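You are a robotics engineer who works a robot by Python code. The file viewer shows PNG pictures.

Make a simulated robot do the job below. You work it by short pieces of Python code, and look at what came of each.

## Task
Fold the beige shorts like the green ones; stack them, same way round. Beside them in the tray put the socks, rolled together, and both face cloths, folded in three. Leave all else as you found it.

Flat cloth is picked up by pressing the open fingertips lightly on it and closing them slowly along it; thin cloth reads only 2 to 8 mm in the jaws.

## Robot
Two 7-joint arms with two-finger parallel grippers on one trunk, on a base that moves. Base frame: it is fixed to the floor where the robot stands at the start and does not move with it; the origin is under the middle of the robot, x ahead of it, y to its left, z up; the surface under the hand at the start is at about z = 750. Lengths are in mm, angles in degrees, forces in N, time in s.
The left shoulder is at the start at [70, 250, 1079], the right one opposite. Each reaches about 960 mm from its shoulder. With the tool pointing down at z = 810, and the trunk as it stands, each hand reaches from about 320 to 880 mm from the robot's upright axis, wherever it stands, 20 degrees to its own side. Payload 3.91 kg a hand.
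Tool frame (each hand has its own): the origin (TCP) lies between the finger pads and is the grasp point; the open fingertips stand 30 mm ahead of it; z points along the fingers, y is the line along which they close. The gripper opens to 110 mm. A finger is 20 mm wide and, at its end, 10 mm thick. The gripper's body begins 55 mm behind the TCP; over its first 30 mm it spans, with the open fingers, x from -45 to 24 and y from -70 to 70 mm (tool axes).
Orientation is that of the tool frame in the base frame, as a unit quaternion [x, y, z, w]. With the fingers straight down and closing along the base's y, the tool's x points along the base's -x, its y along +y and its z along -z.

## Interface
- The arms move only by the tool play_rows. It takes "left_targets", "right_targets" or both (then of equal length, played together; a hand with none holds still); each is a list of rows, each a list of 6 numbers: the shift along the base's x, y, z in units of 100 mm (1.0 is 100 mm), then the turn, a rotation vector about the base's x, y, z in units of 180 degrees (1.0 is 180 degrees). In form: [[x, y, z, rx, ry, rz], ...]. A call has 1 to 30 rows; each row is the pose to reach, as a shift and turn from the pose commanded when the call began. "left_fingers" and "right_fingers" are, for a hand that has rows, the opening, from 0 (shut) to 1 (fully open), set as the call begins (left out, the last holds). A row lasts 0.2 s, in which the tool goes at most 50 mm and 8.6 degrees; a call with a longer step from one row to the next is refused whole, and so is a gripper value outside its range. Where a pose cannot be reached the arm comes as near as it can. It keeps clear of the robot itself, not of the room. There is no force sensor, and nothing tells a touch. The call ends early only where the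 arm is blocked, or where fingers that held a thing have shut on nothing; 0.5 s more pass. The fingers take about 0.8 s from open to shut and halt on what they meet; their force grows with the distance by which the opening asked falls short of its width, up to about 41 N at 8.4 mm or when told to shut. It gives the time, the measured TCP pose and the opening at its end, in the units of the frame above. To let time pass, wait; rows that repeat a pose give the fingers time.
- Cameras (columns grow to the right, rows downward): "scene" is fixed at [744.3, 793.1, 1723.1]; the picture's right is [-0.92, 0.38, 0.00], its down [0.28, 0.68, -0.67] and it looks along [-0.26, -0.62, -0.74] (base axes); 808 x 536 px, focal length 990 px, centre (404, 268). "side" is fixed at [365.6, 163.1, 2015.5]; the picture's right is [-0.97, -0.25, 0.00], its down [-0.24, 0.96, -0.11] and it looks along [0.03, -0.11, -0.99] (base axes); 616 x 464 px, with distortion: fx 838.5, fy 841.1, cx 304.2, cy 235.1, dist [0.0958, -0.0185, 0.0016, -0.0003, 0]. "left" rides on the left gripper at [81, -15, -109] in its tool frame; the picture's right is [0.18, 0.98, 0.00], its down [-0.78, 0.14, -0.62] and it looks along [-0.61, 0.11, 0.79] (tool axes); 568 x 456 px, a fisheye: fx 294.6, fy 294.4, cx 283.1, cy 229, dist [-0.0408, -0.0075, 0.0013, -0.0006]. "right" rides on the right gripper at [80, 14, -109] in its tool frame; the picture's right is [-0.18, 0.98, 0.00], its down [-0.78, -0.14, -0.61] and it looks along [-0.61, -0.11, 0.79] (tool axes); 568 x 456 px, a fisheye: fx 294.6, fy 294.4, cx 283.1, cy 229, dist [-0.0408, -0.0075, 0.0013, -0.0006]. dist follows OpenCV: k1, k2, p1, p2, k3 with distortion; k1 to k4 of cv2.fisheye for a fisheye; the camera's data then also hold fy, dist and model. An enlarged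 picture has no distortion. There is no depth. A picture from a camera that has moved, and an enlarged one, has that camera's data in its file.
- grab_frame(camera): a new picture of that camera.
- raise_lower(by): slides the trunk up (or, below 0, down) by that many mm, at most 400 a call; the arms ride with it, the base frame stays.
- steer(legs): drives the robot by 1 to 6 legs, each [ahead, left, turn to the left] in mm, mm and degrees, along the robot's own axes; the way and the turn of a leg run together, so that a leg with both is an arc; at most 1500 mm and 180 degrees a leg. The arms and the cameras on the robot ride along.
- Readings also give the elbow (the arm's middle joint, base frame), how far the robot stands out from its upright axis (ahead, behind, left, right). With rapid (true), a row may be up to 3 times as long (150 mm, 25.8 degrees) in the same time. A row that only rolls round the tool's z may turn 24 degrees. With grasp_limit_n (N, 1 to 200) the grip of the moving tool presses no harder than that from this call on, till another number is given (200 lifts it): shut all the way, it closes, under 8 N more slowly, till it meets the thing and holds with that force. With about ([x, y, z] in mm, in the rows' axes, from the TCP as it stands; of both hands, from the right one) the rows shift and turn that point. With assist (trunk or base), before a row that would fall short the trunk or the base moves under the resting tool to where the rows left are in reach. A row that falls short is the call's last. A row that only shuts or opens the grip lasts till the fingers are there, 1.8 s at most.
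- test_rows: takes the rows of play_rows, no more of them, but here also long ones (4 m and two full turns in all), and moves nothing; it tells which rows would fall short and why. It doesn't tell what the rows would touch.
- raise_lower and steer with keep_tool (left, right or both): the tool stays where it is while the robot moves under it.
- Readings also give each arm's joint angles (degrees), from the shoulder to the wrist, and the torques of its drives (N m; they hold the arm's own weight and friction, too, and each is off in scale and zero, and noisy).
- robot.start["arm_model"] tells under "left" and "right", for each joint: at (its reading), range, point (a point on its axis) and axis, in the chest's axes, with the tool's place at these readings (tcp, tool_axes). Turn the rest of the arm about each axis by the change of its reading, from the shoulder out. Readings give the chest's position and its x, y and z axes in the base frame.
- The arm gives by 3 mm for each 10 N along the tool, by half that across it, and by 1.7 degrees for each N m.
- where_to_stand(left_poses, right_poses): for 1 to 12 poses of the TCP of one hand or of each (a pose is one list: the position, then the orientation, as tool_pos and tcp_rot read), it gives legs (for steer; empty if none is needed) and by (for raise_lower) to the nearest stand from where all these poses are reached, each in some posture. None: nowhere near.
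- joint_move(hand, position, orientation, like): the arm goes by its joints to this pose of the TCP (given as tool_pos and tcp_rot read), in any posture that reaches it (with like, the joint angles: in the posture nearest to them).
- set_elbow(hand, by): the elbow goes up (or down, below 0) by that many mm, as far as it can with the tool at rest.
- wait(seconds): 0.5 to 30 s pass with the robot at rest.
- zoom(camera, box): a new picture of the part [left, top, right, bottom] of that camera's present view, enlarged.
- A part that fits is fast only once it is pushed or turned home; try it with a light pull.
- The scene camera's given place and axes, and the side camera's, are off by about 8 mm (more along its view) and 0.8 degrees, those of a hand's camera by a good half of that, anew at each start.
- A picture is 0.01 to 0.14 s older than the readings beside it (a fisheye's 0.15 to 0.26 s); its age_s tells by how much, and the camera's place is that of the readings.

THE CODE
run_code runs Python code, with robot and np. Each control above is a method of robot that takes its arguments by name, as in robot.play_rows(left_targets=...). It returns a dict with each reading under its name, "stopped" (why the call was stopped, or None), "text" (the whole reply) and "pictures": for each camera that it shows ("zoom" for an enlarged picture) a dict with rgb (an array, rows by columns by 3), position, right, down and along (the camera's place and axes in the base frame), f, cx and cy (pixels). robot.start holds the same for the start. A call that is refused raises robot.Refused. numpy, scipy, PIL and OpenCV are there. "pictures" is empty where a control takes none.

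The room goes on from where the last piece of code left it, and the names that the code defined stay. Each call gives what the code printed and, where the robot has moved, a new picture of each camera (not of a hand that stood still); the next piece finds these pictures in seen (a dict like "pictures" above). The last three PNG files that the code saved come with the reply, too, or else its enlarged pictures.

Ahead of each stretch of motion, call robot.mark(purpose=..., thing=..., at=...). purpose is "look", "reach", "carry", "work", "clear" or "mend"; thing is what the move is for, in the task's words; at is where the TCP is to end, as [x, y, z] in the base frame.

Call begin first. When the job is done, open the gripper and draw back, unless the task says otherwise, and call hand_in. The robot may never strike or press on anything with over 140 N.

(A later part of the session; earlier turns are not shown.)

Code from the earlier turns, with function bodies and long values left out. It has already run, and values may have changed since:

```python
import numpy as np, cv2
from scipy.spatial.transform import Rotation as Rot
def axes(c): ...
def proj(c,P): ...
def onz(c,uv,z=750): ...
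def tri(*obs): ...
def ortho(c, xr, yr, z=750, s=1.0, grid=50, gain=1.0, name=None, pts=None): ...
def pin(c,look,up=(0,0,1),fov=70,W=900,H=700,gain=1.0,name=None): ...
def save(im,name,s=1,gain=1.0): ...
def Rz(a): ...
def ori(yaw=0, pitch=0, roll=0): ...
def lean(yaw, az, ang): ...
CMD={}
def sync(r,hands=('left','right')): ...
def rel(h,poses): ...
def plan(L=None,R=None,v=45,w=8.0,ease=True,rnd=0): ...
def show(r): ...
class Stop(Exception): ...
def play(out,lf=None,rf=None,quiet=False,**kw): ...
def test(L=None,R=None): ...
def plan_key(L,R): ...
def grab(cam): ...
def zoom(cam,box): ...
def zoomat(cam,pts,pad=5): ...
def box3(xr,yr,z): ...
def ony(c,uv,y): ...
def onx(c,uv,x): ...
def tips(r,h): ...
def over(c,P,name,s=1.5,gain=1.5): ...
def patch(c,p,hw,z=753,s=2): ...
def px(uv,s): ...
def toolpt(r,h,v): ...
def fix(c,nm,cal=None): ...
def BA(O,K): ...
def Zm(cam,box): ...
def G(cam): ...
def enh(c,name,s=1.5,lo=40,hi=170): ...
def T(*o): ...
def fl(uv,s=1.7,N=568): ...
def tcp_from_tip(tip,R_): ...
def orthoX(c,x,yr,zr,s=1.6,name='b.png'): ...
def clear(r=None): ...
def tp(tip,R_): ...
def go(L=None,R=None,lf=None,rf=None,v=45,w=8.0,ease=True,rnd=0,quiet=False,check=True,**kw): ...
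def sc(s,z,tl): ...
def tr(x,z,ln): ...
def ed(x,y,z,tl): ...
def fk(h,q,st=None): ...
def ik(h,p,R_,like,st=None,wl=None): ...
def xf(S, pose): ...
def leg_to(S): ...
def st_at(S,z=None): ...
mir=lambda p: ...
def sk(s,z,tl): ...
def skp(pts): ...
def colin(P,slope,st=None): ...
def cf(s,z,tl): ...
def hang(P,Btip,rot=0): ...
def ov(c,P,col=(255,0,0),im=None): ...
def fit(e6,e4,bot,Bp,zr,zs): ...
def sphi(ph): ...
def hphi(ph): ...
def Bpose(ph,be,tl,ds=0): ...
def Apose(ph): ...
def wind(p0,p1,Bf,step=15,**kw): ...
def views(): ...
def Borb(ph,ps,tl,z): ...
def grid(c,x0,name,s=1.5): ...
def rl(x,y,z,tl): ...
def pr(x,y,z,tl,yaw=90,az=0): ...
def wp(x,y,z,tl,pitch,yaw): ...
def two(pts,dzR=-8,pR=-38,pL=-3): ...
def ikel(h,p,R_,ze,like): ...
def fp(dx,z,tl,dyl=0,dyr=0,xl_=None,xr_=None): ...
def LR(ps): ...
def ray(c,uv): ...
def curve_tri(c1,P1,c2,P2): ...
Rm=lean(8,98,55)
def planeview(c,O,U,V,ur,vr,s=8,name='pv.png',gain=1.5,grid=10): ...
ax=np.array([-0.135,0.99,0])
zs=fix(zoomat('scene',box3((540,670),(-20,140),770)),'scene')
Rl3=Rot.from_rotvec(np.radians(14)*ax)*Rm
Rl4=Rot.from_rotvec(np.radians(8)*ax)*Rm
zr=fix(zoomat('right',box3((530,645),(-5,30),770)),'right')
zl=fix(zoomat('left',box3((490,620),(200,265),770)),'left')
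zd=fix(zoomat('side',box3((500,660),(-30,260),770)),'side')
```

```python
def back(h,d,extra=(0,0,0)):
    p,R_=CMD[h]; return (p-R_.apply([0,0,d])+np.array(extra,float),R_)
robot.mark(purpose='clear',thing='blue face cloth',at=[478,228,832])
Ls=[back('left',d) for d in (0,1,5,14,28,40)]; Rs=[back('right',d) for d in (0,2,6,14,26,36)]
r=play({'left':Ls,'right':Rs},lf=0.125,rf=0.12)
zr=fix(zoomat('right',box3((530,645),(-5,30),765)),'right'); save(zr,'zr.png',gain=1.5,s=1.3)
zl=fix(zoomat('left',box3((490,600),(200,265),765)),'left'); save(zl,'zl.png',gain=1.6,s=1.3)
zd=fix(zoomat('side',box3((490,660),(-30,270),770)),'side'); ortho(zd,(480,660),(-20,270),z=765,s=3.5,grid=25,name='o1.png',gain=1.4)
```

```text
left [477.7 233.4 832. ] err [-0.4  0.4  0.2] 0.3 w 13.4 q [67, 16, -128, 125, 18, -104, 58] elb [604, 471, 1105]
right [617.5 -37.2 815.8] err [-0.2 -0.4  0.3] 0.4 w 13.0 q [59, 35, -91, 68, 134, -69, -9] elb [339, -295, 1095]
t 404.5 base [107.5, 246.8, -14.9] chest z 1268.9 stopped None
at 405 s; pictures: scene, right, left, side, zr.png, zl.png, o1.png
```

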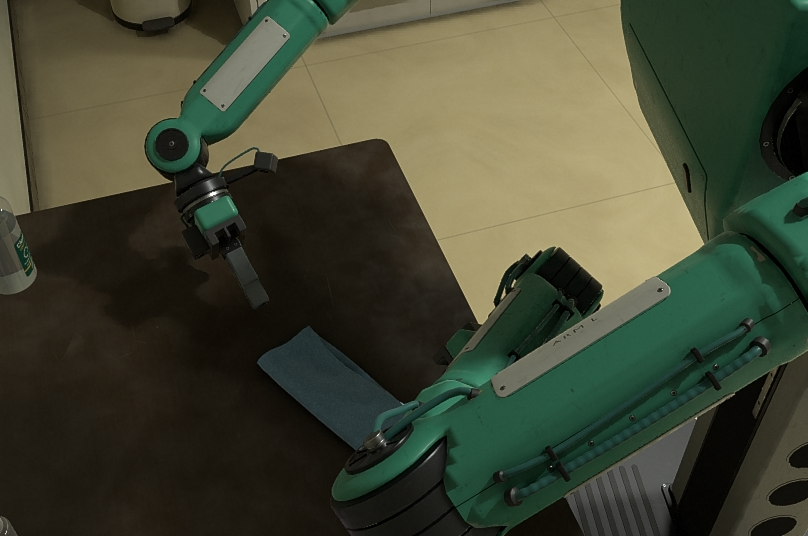

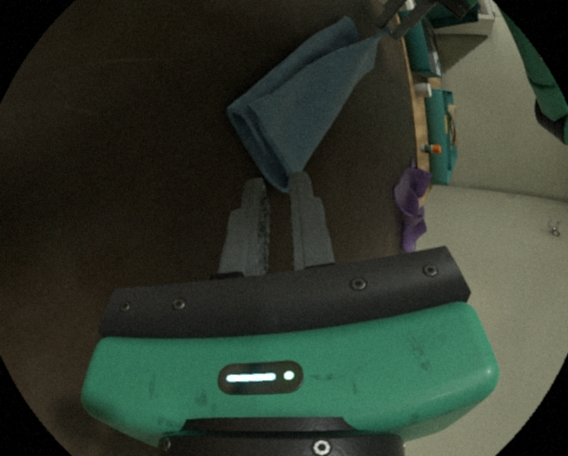

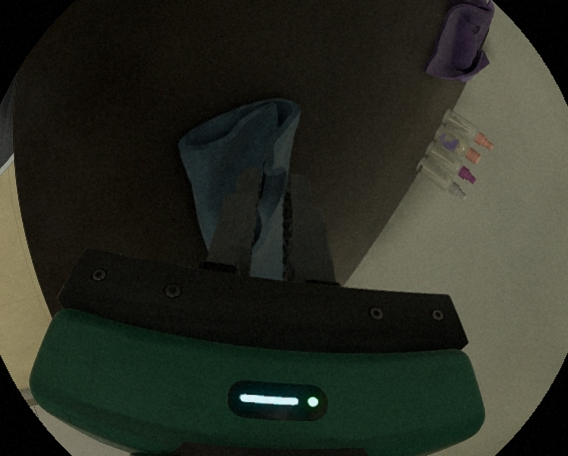

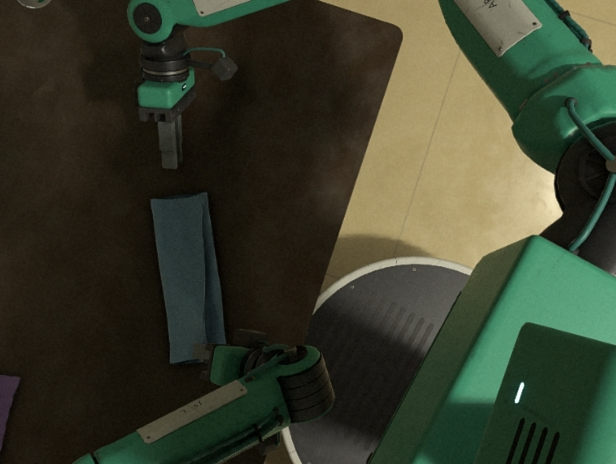

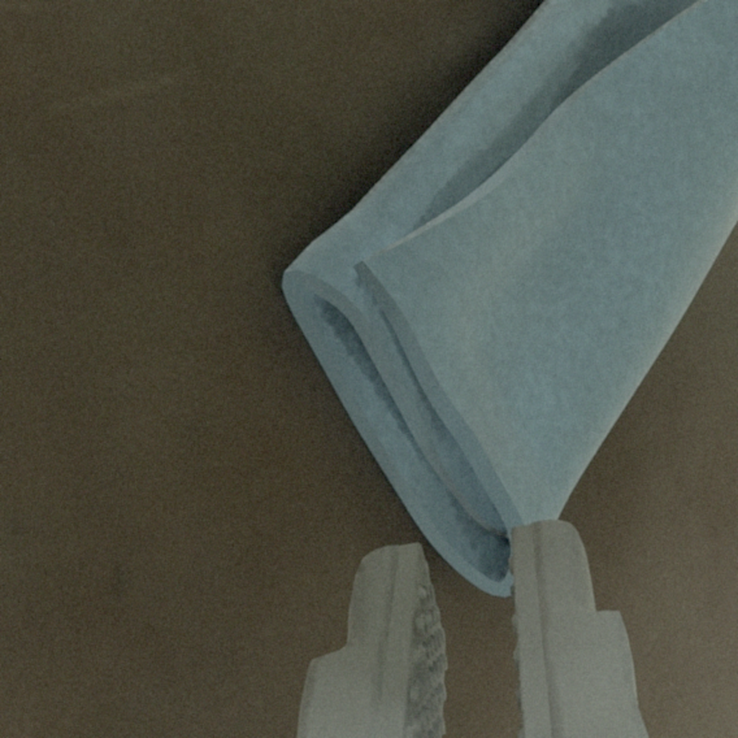

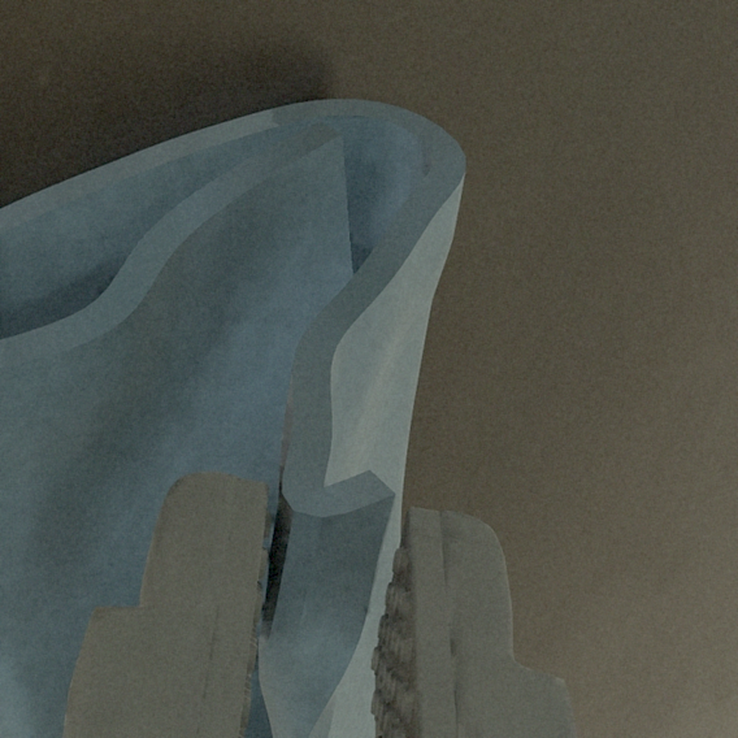

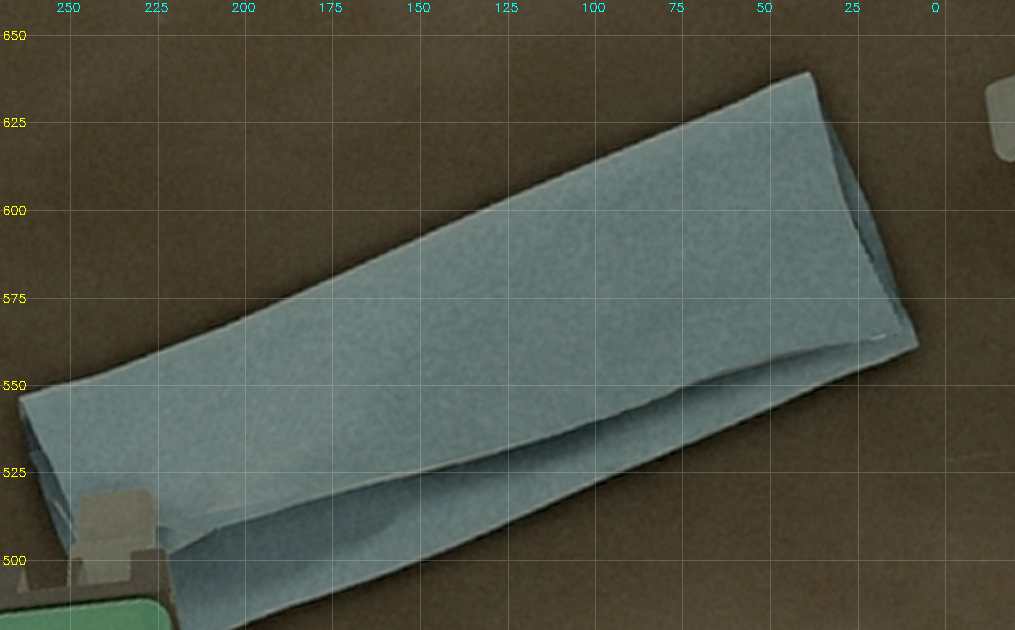

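```python
robot.mark(purpose='mend',thing='blue face cloth',at=[468,231,812])
r=go(L=[wp(493,234,797,44,0,-77),wp(489,233,790,46,0,-74)],v=8,w=4,quiet=True)
p=CMD['left']
r=play({'left':[p,p,back('left',3)]},lf=0.3)
zl=fix(zoomat('left',box3((460,560),(200,270),770)),'left'); save(zl,'zl.png',gain=1.6,s=1.3)
zd=fix(zoomat('side',box3((450,660),(-10,280),770)),'side'); ortho(zd,(450,660),(-10,290),z=765,s=3.3,grid=25,name='o1.png',gain=1.4)
```

```text
left [465.1 233.1 813. ] err [-0.2  0.1  0.1] 0.2 w 33.5 q [61, 15, -129, 122, 11, -109, 66] elb [587, 467, 1071]
right [617.3 -37.1 815.5] err [-0.4 -0.3  0. ] 0.4 w 13.0 q [59, 35, -91, 68, 134, -69, -9] elb [339, -295, 1095]
t 407.2 base [107.5, 246.8, -14.9] chest z 1269.0 stopped None
at 407 s; pictures: scene, left, side, zl.png, o1.png
```

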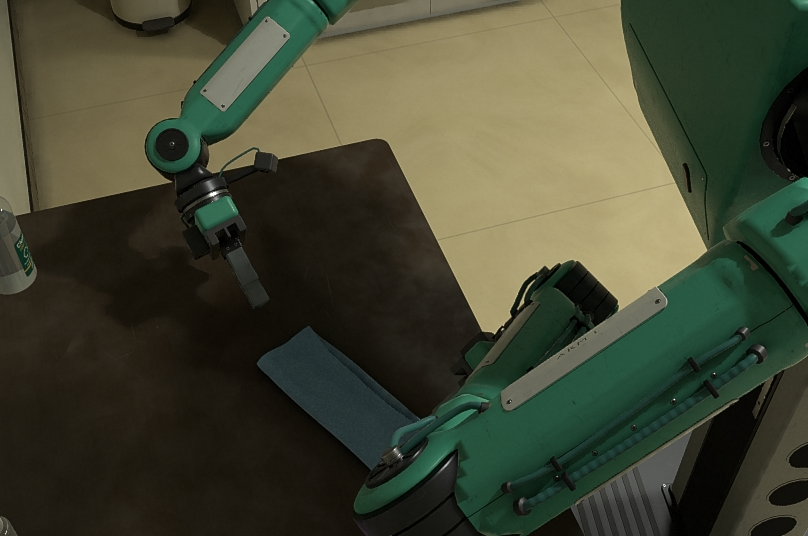

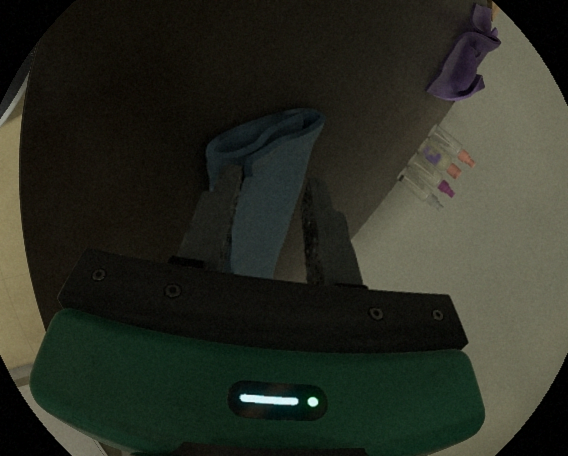

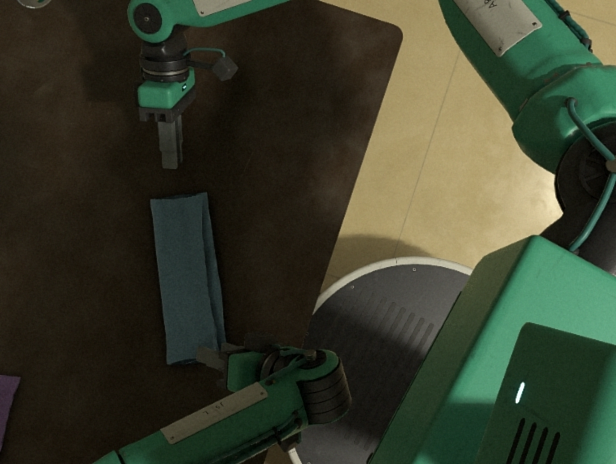

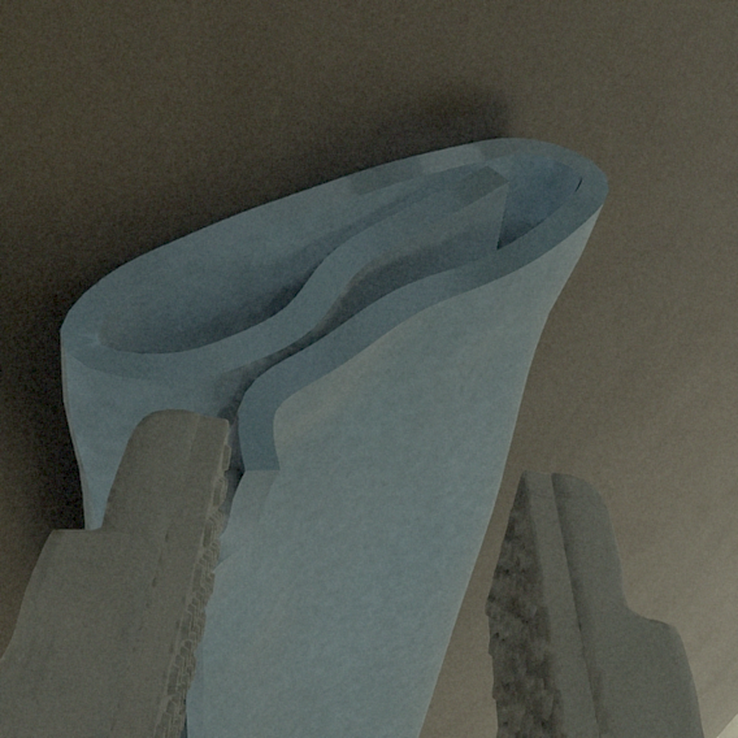

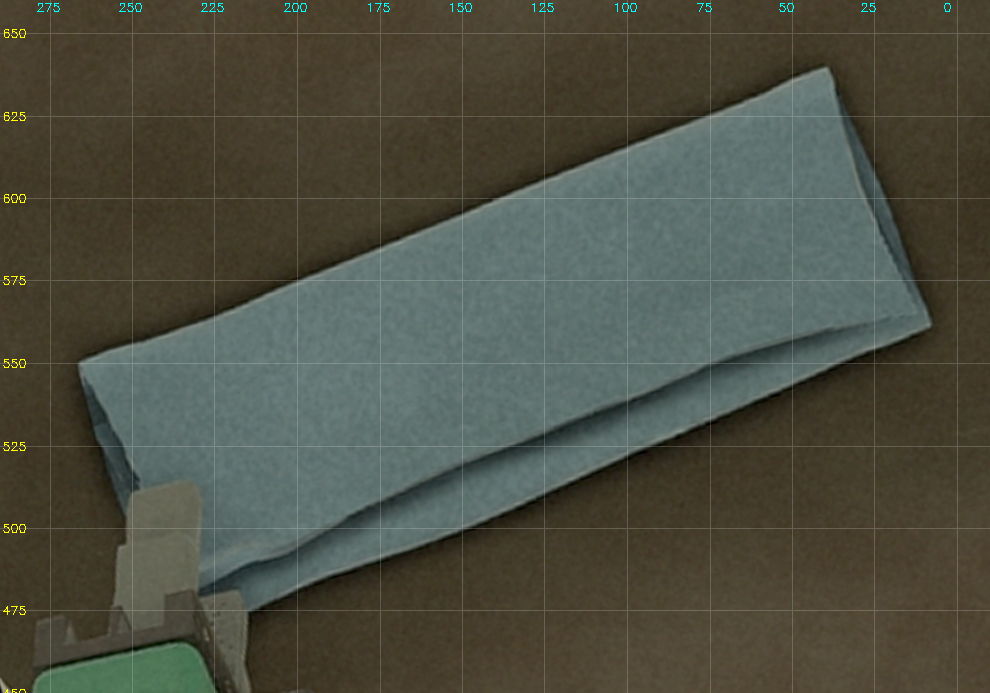

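```python
def u2(a): return np.array([np.cos(np.radians(a)),np.sin(np.radians(a)),0.])
def endR(yaw,phi,lam,side):
    # side 'left': inward direction is yaw-90 ; 'right': yaw+90
    n=u2(yaw-90 if side=='left' else yaw+90)
    return Rot.from_rotvec(np.radians(lam)*np.cross([0,0,-1],n))*ori(yaw,phi)
print(np.round(endR(86,20,10,'left').as_matrix(),2))
am=robot.start['arm_model']
def shoulders(S,zc):
    return [np.array([S[0],S[1],zc])+Rz(S[2]).apply([70,s*250,0]) for s in (1,-1)]
tl_=np.array([648,806,768.]); tr_=np.array([854,792,768.])
for S in [(107,300,50),(107,300,55),(115,320,50),(115,320,55),(115,320,60)]:
  for zc in (1269,1200):
    for (pl,ll,prr,lr) in [(10,10,15,0),(15,10,20,0)]:
        sl,sr=shoulders(S,zc)
        wl=tl_-endR(86,pl,ll,'left').apply([0,0,220]); wr=tr_-endR(86,prr,lr,'right').apply([0,0,220])
        print(S,zc,(pl,ll,prr,lr),round(np.linalg.norm(wl-sl)),round(np.linalg.norm(wr-sr)))
```

```text
[[-0.01 -0.98  0.19]
 [-0.94  0.07  0.33]
 [-0.34 -0.17 -0.93]]
(107, 300, 50) 1269 (10, 10, 15, 0) 753 796
(107, 300, 50) 1269 (15, 10, 20, 0) 748 785
(107, 300, 50) 1200 (10, 10, 15, 0) 730 774
(107, 300, 50) 1200 (15, 10, 20, 0) 724 762
(107, 300, 55) 1269 (10, 10, 15, 0) 774 777
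(107, 300, 55) 1269 (15, 10, 20, 0) 768 766
(107, 300, 55) 1200 (10, 10, 15, 0) 751 754
(107, 300, 55) 1200 (15, 10, 20, 0) 745 742
(115, 320, 50) 1269 (10, 10, 15, 0) 740 778
(115, 320, 50) 1269 (15, 10, 20, 0) 735 767
(115, 320, 50) 1200 (10, 10, 15, 0) 716 755
(115, 320, 50) 1200 (15, 10, 20, 0) 711 743
(115, 320, 55) 1269 (10, 10, 15, 0) 760 758
(115, 320, 55) 1269 (15, 10, 20, 0) 755 748
(115, 320, 55) 1200 (10, 10, 15, 0) 736 735
(115, 320, 55) 1200 (15, 10, 20, 0) 731 723
(115, 320, 60) 1269 (10, 10, 15, 0) 779 740
(115, 320, 60) 1269 (15, 10, 20, 0) 774 729
(115, 320, 60) 1200 (10, 10, 15, 0) 757 716
(115, 320, 60) 1200 (15, 10, 20, 0) 751 704
at 407 s; pictures: none, as the robot has not moved
```

```python
res=[]
for bx in (115,135,155,175,195):
    by=520-np.sqrt(320**2-(370-bx)**2)
    for hd in range(44,64,2):
        S=(bx,by,hd); sl,sr=shoulders(S,1200)
        wl=tl_-endR(86,12,10,'left').apply([0,0,220]); wr=tr_-endR(86,18,0,'right').apply([0,0,220])
        res.append((max(np.linalg.norm(wl-sl),np.linalg.norm(wr-sr)),S))
for bx in (115,135,155,175,195):
    print(min([x for x in res if x[1][0]==bx]))
c=G('side'); ortho(c,(-100,500),(-100,500),z=280,s=1.5,name='o1.png')
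```

```text
(np.float64(727.9030730880158), (115, np.float64(326.67385070818796), 54))
(np.float64(726.4220204165257), (135, np.float64(302.8019337102653), 56))
(np.float64(723.6619345306796), (155, np.float64(282.98734211017336), 56))
(np.float64(715.7946056386434), (175, np.float64(266.2777108726945), 58))
(np.float64(712.1185673799058), (195, np.float64(252.09143350762372), 60))
at 407 s; pictures: o1.png
```

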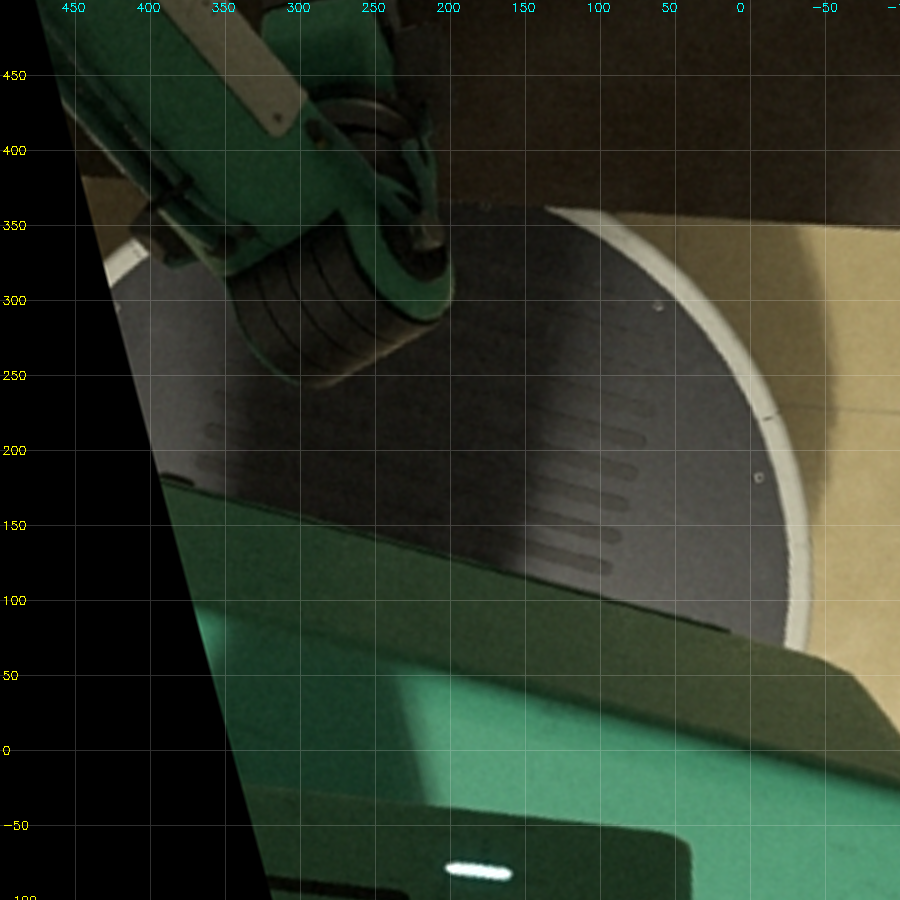

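```python
YW=22
eL=np.array([509.5,249.5,0]); eR=np.array([601,23.5,0])
def endp(e,side,ins,z,lam,phi=8,yaw=None,lat=0):
    yaw=YW if yaw is None else yaw
    n=u2(yaw-90 if side=='left' else yaw+90)
    return tp(e+ins*n+lat*u2(yaw)+[0,0,z],endR(yaw,phi,lam,side))
l0=wp(470,231,795,44,0,-72); l1=wp(468,238,822,30,0,-55)
l2=tp((492,246,825),endR(-20,12,6,'left'))
preL=endp(eL,'left',2,800,9); preR=endp(eR,'right',2,800,9)
r0=tp((612,-8,808),lean(12,100,42)); r1=tp((606,10,812),lean(18,100,22))
robot.mark(purpose='reach',thing='blue face cloth',at=list(np.round(preL[0])))
out=plan([l0,l1,l2,preL],[r0,r0,r1,preR],35,8,True,10)
print(len(out['left']))
out=plan([l0,l1,l2,preL],None,35,8,True,10); N=len(out['left'])
o2=plan(None,[r0,r1,preR],35,8,True,10); print(N,len(o2['right']))
t=robot.test_rows(left_targets=rel('left',out['left'][:30])); print(t['text'][:400])
t=robot.test_rows(right_targets=rel('right',o2['right'][:30])); print(t['text'][:400])
```

```text
17
15 8
every row is in reach
every row is in reach
at 407 s; pictures: scene, side
```

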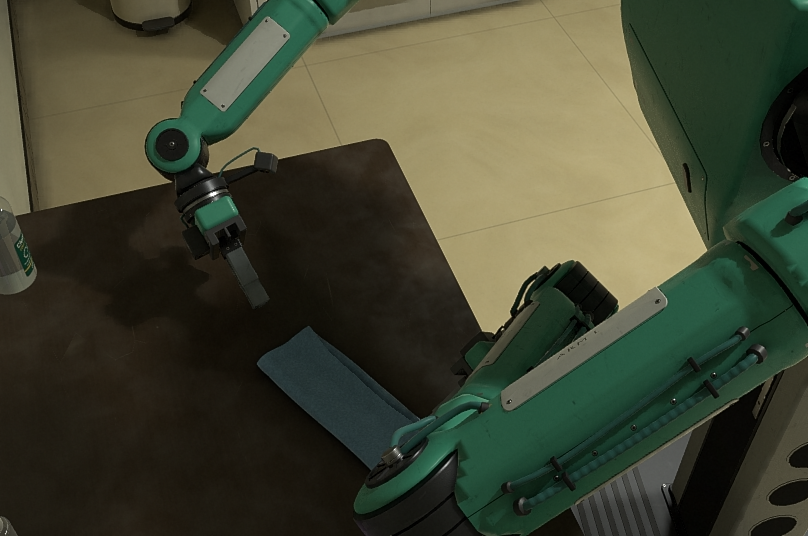

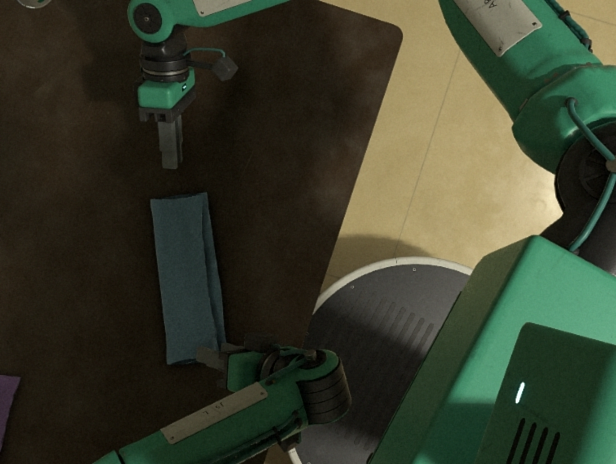

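```python
def resample(ps,N,start):
    from scipy.spatial.transform import Slerp
    P=[start]+list(ps); t=np.linspace(0,len(P)-1,N+1)[1:]
    pos=np.array([p[0] for p in P]); sl=Slerp(range(len(P)),Rot.concatenate([p[1] for p in P]))
    return [(np.array([np.interp(x,range(len(P)),pos[:,k]) for k in range(3)]),sl([x])[0]) for x in t]
both={'left':out['left'],'right':resample(o2['right'],N,CMD['right'])}
r=play(both,lf=0.38,rf=0.38)
cl=G('left'); cr=G('right')
ortho(cl,(440,600),(190,310),z=760,s=5,grid=25,name='o2.png',gain=1.4); ortho(cr,(530,690),(-40,80),z=760,s=5,grid=25,name='o3.png',gain=1.4)
zd=fix(zoomat('side',box3((450,660),(-10,280),770)),'side'); ortho(zd,(450,660),(-10,290),z=765,s=3.3,grid=25,name='o1.png',gain=1.4)
```

```text
left [504.7 250.6 829.7] err [0.1 0.2 0.4] 0.3 w 41.4 q [45, 38, -87, 125, 35, -86, 124] elb [520, 634, 1037]
right [597.9  19.  829.7] err [-0.2 -0.5  0.4] 0.4 w 42.0 q [79, 31, -114, 99, 78, -51, 35] elb [396, -287, 1192]
t 411.3 base [107.5, 246.8, -14.9] chest z 1268.4 stopped None
at 411 s; pictures: scene, right, left, side, o2.png, o3.png, o1.png
```

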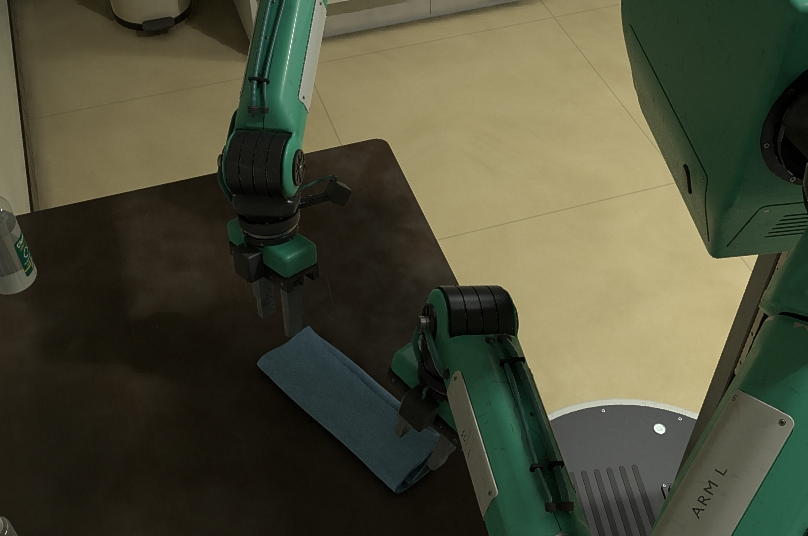

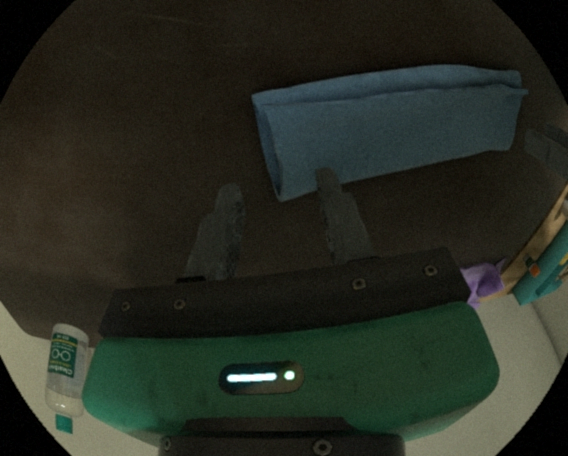

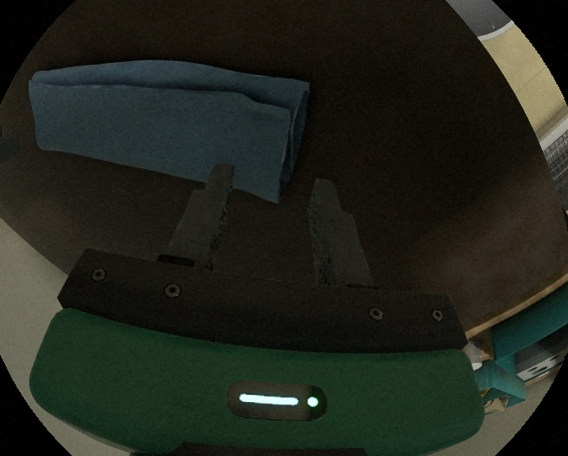

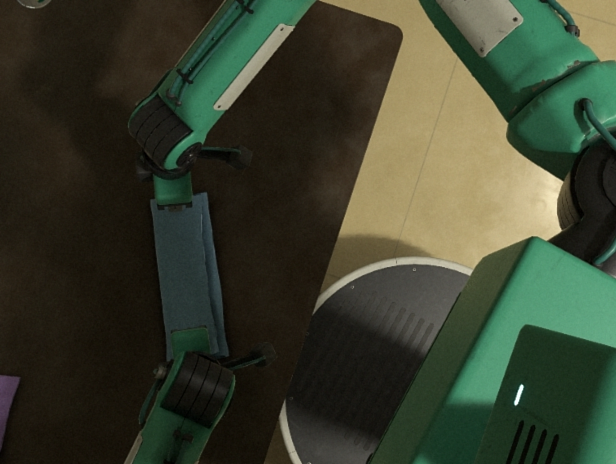

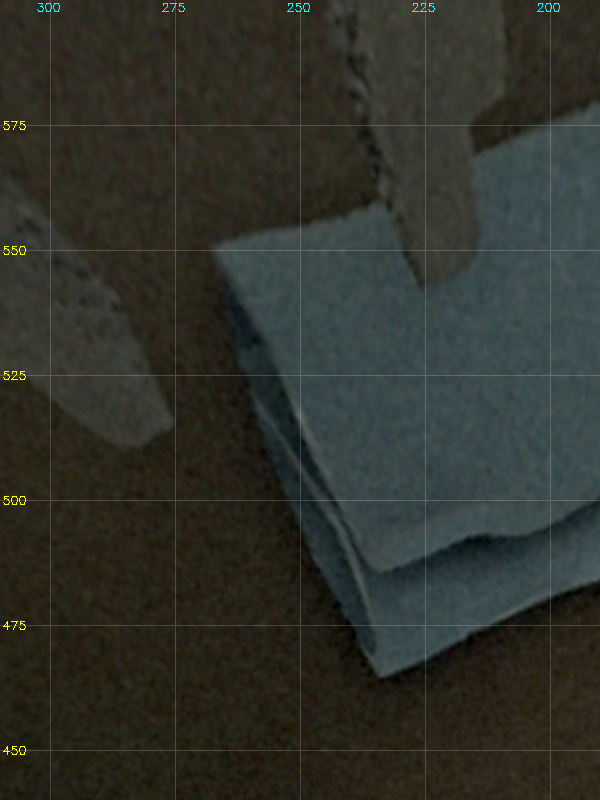

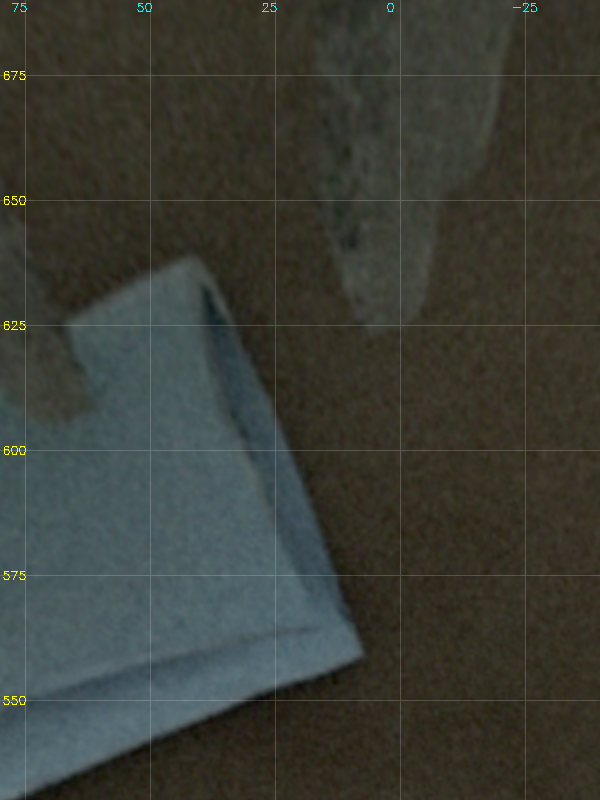

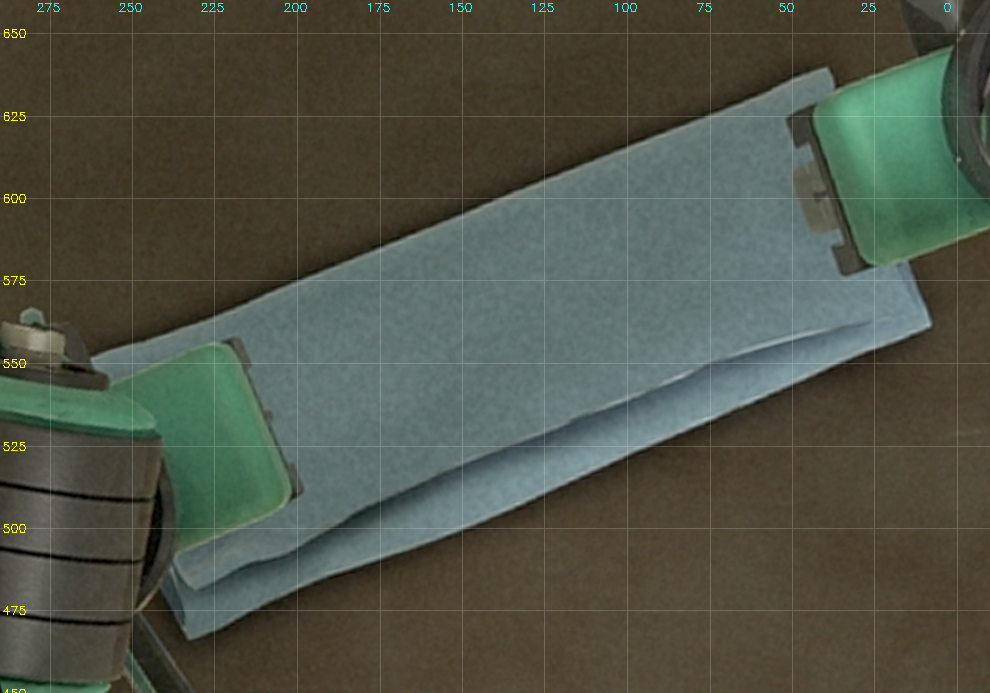

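```python
eL=np.array([510,252,0]); eR=np.array([599,21.5,0])
robot.mark(purpose='reach',thing='blue face cloth',at=[510,246,786])
r=go(L=[endp(eL,'left',7.5,775,9),endp(eL,'left',7.5,757.5,9)],R=[endp(eR,'right',7.5,775,9),endp(eR,'right',7.5,756.5,9)],v=14,rnd=4)
zl=fix(zoomat('left',box3((470,550),(205,285),762)),'left'); save(zl,'zl.png',gain=1.6,s=1.3)
zr=fix(zoomat('right',box3((560,640),(-10,65),762)),'right'); save(zr,'zr.png',gain=1.6,s=1.3)
print(clear())
```

```text
left [506.4 247.7 787.7] err [-0.8 -0.1  0.9] 0.3 w 41.4 q [42, 37, -88, 119, 31, -82, 123] elb [508, 631, 1022]
right [594.1  22.6 785.9] err [0.  0.  0.1] 0.4 w 42.0 q [75, 29, -116, 94, 75, -48, 35] elb [399, -274, 1168]
t 412.7 base [107.5, 246.8, -14.9] chest z 1269.6 stopped None
[('left', 'lid', 117, 'shelf', 383), ('right', 'lid', 664, 'shelf', 995)]
None
at 413 s; pictures: scene, right, left, side, zl.png, zr.png
```

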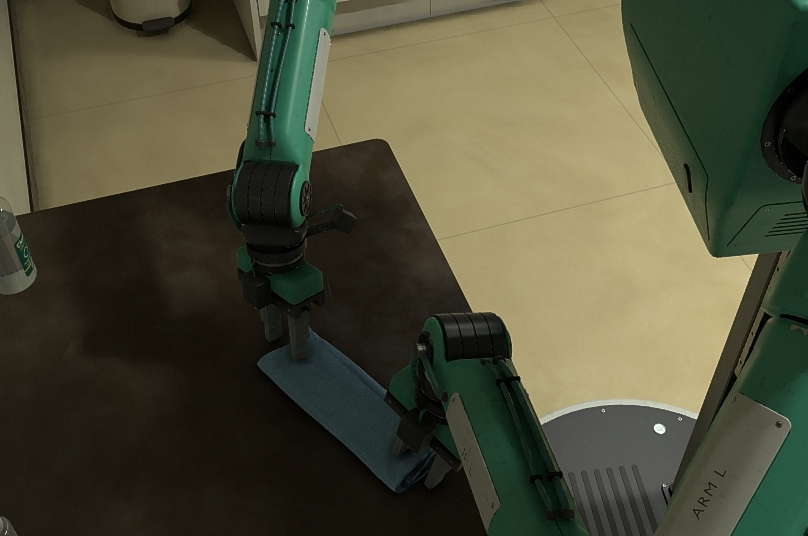

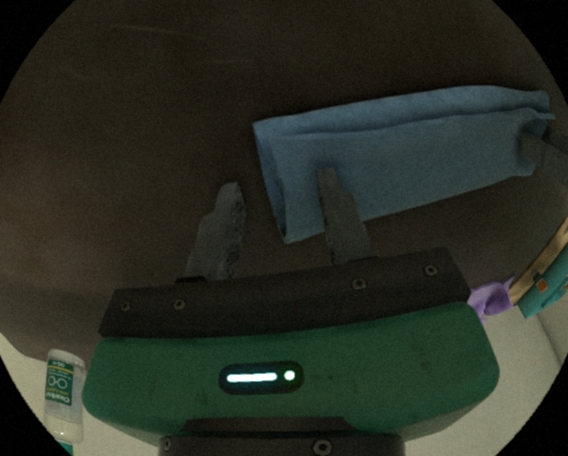

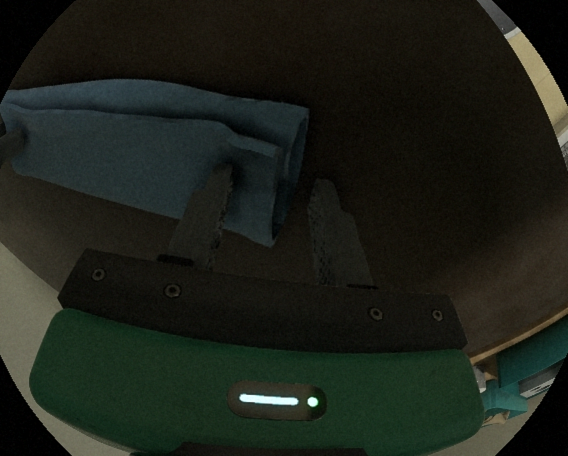

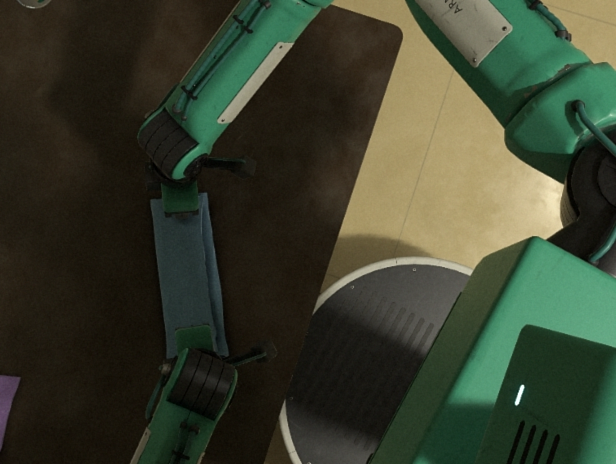

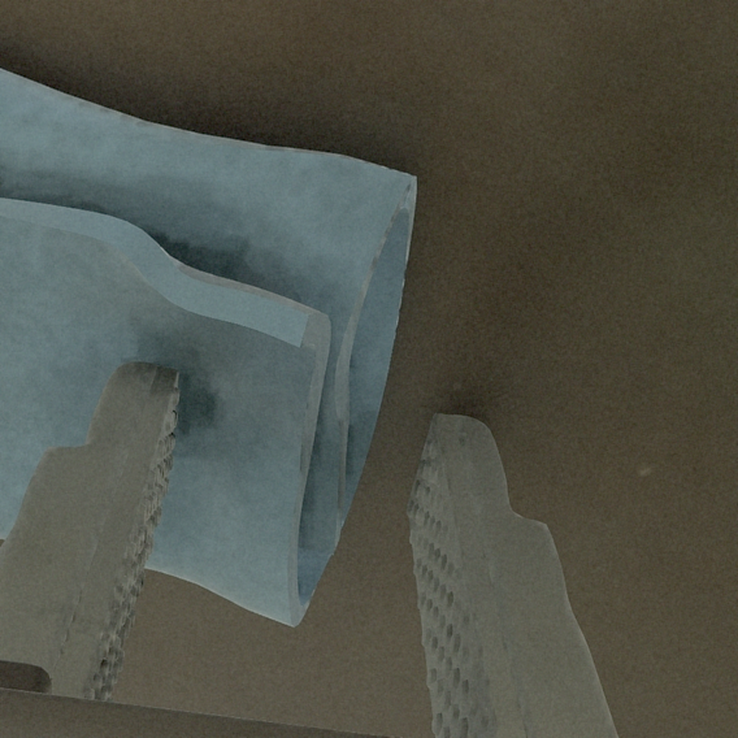

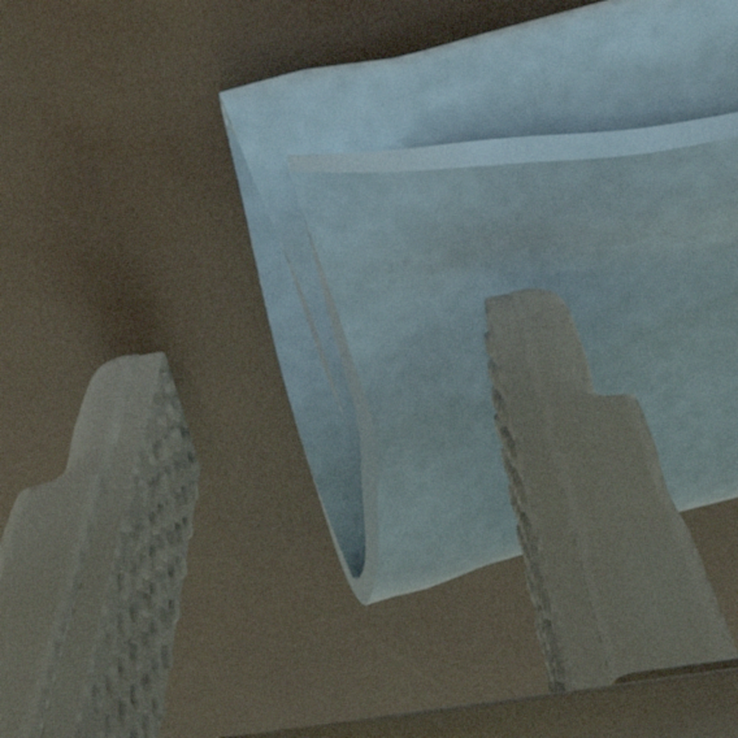

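```python
fr=[0.08,0.3,0.55,0.8,1.0,1.0]
Ls=[endp(eL,'left',7.5+15*f,757.3,9+10*f) for f in fr]; Rs=[endp(eR,'right',7.5+15*f,755.3,9+10*f) for f in fr]
r=play({'left':Ls,'right':Rs},lf=0,rf=0,grasp_limit_n=35)
zl=fix(zoomat('left',box3((470,550),(205,285),762)),'left'); save(zl,'zl.png',gain=1.6,s=1.3)
zr=fix(zoomat('right',box3((560,640),(-10,65),762)),'right'); save(zr,'zr.png',gain=1.6,s=1.3)
```

```text
left [510.9 239.  786.4] err [-0.   0.5  1. ] 0.4 w 6.9 q [40, 40, -88, 120, 24, -72, 124] elb [497, 650, 1022]
right [590.4  31.7 784.6] err [ 0.1 -0.1  1.2] 0.2 w 4.1 q [72, 31, -111, 92, 87, -45, 24] elb [385, -283, 1151]
t 414.3 base [107.5, 246.8, -14.9] chest z 1268.4 stopped None
at 414 s; pictures: scene, right, left, side, zl.png, zr.png
```

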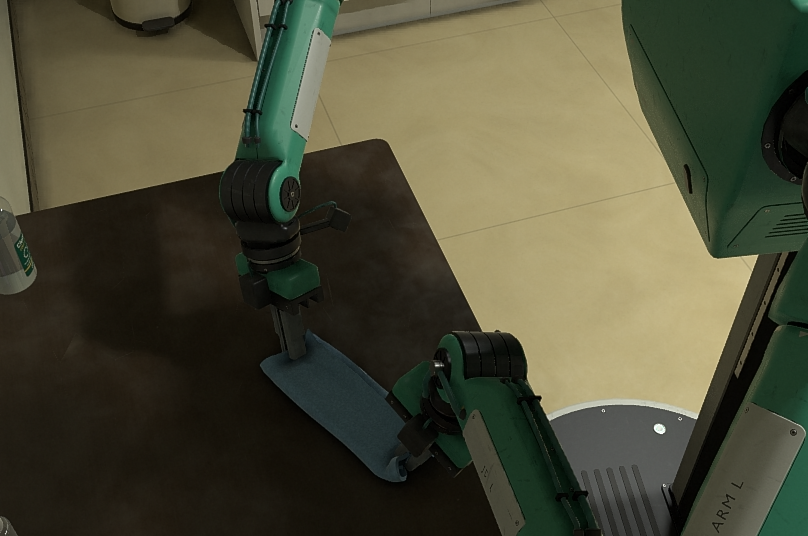

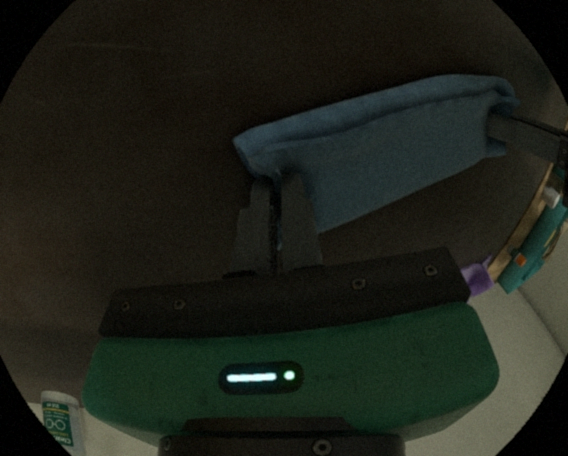

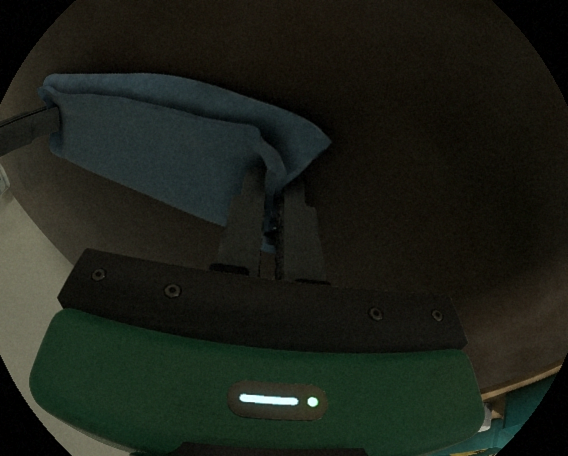

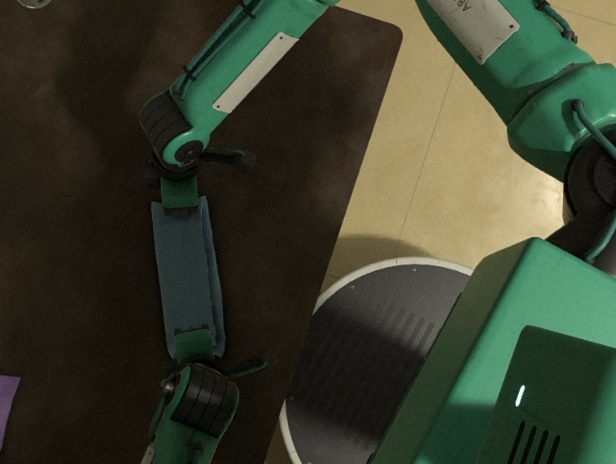

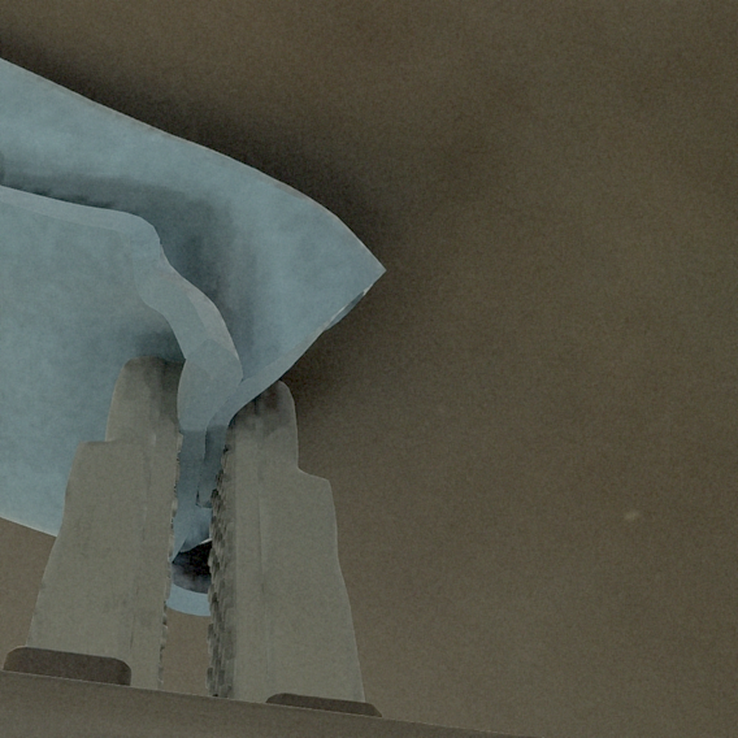

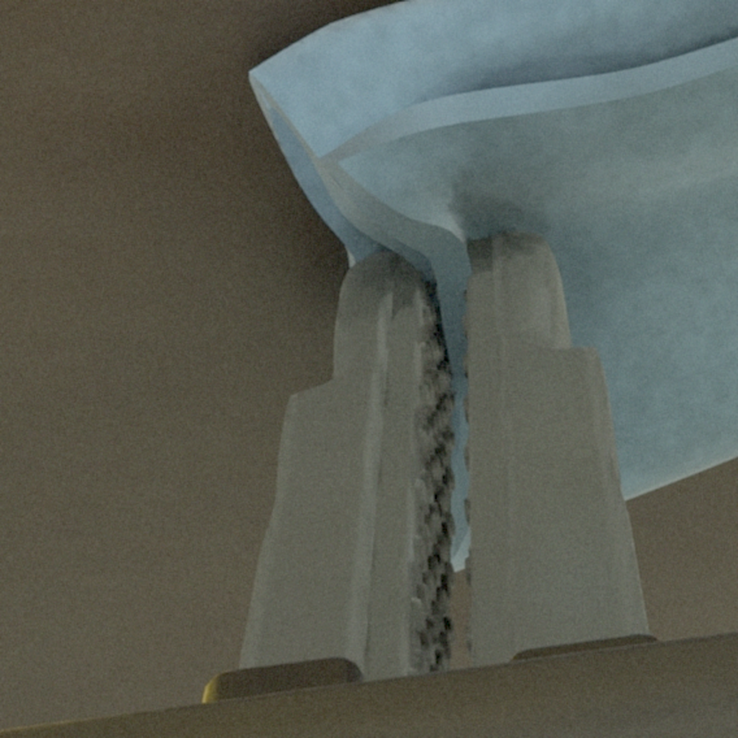

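```python
zr=fix(zoomat('right',box3((568,605),(18,48),760)),'right'); enh(zr,'zr.png',s=1.6,lo=20,hi=130)
zl=fix(zoomat('left',box3((485,520),(218,250),765)),'left'); enh(zl,'zl.png',s=1.6,lo=10,hi=100)
zs=fix(zoomat('scene',box3((550,650),(0,70),765)),'scene'); enh(zs,'zs.png',s=1.2,lo=10,hi=120)
```

```text
at 414 s; pictures: zr.png, zl.png, zs.png
```

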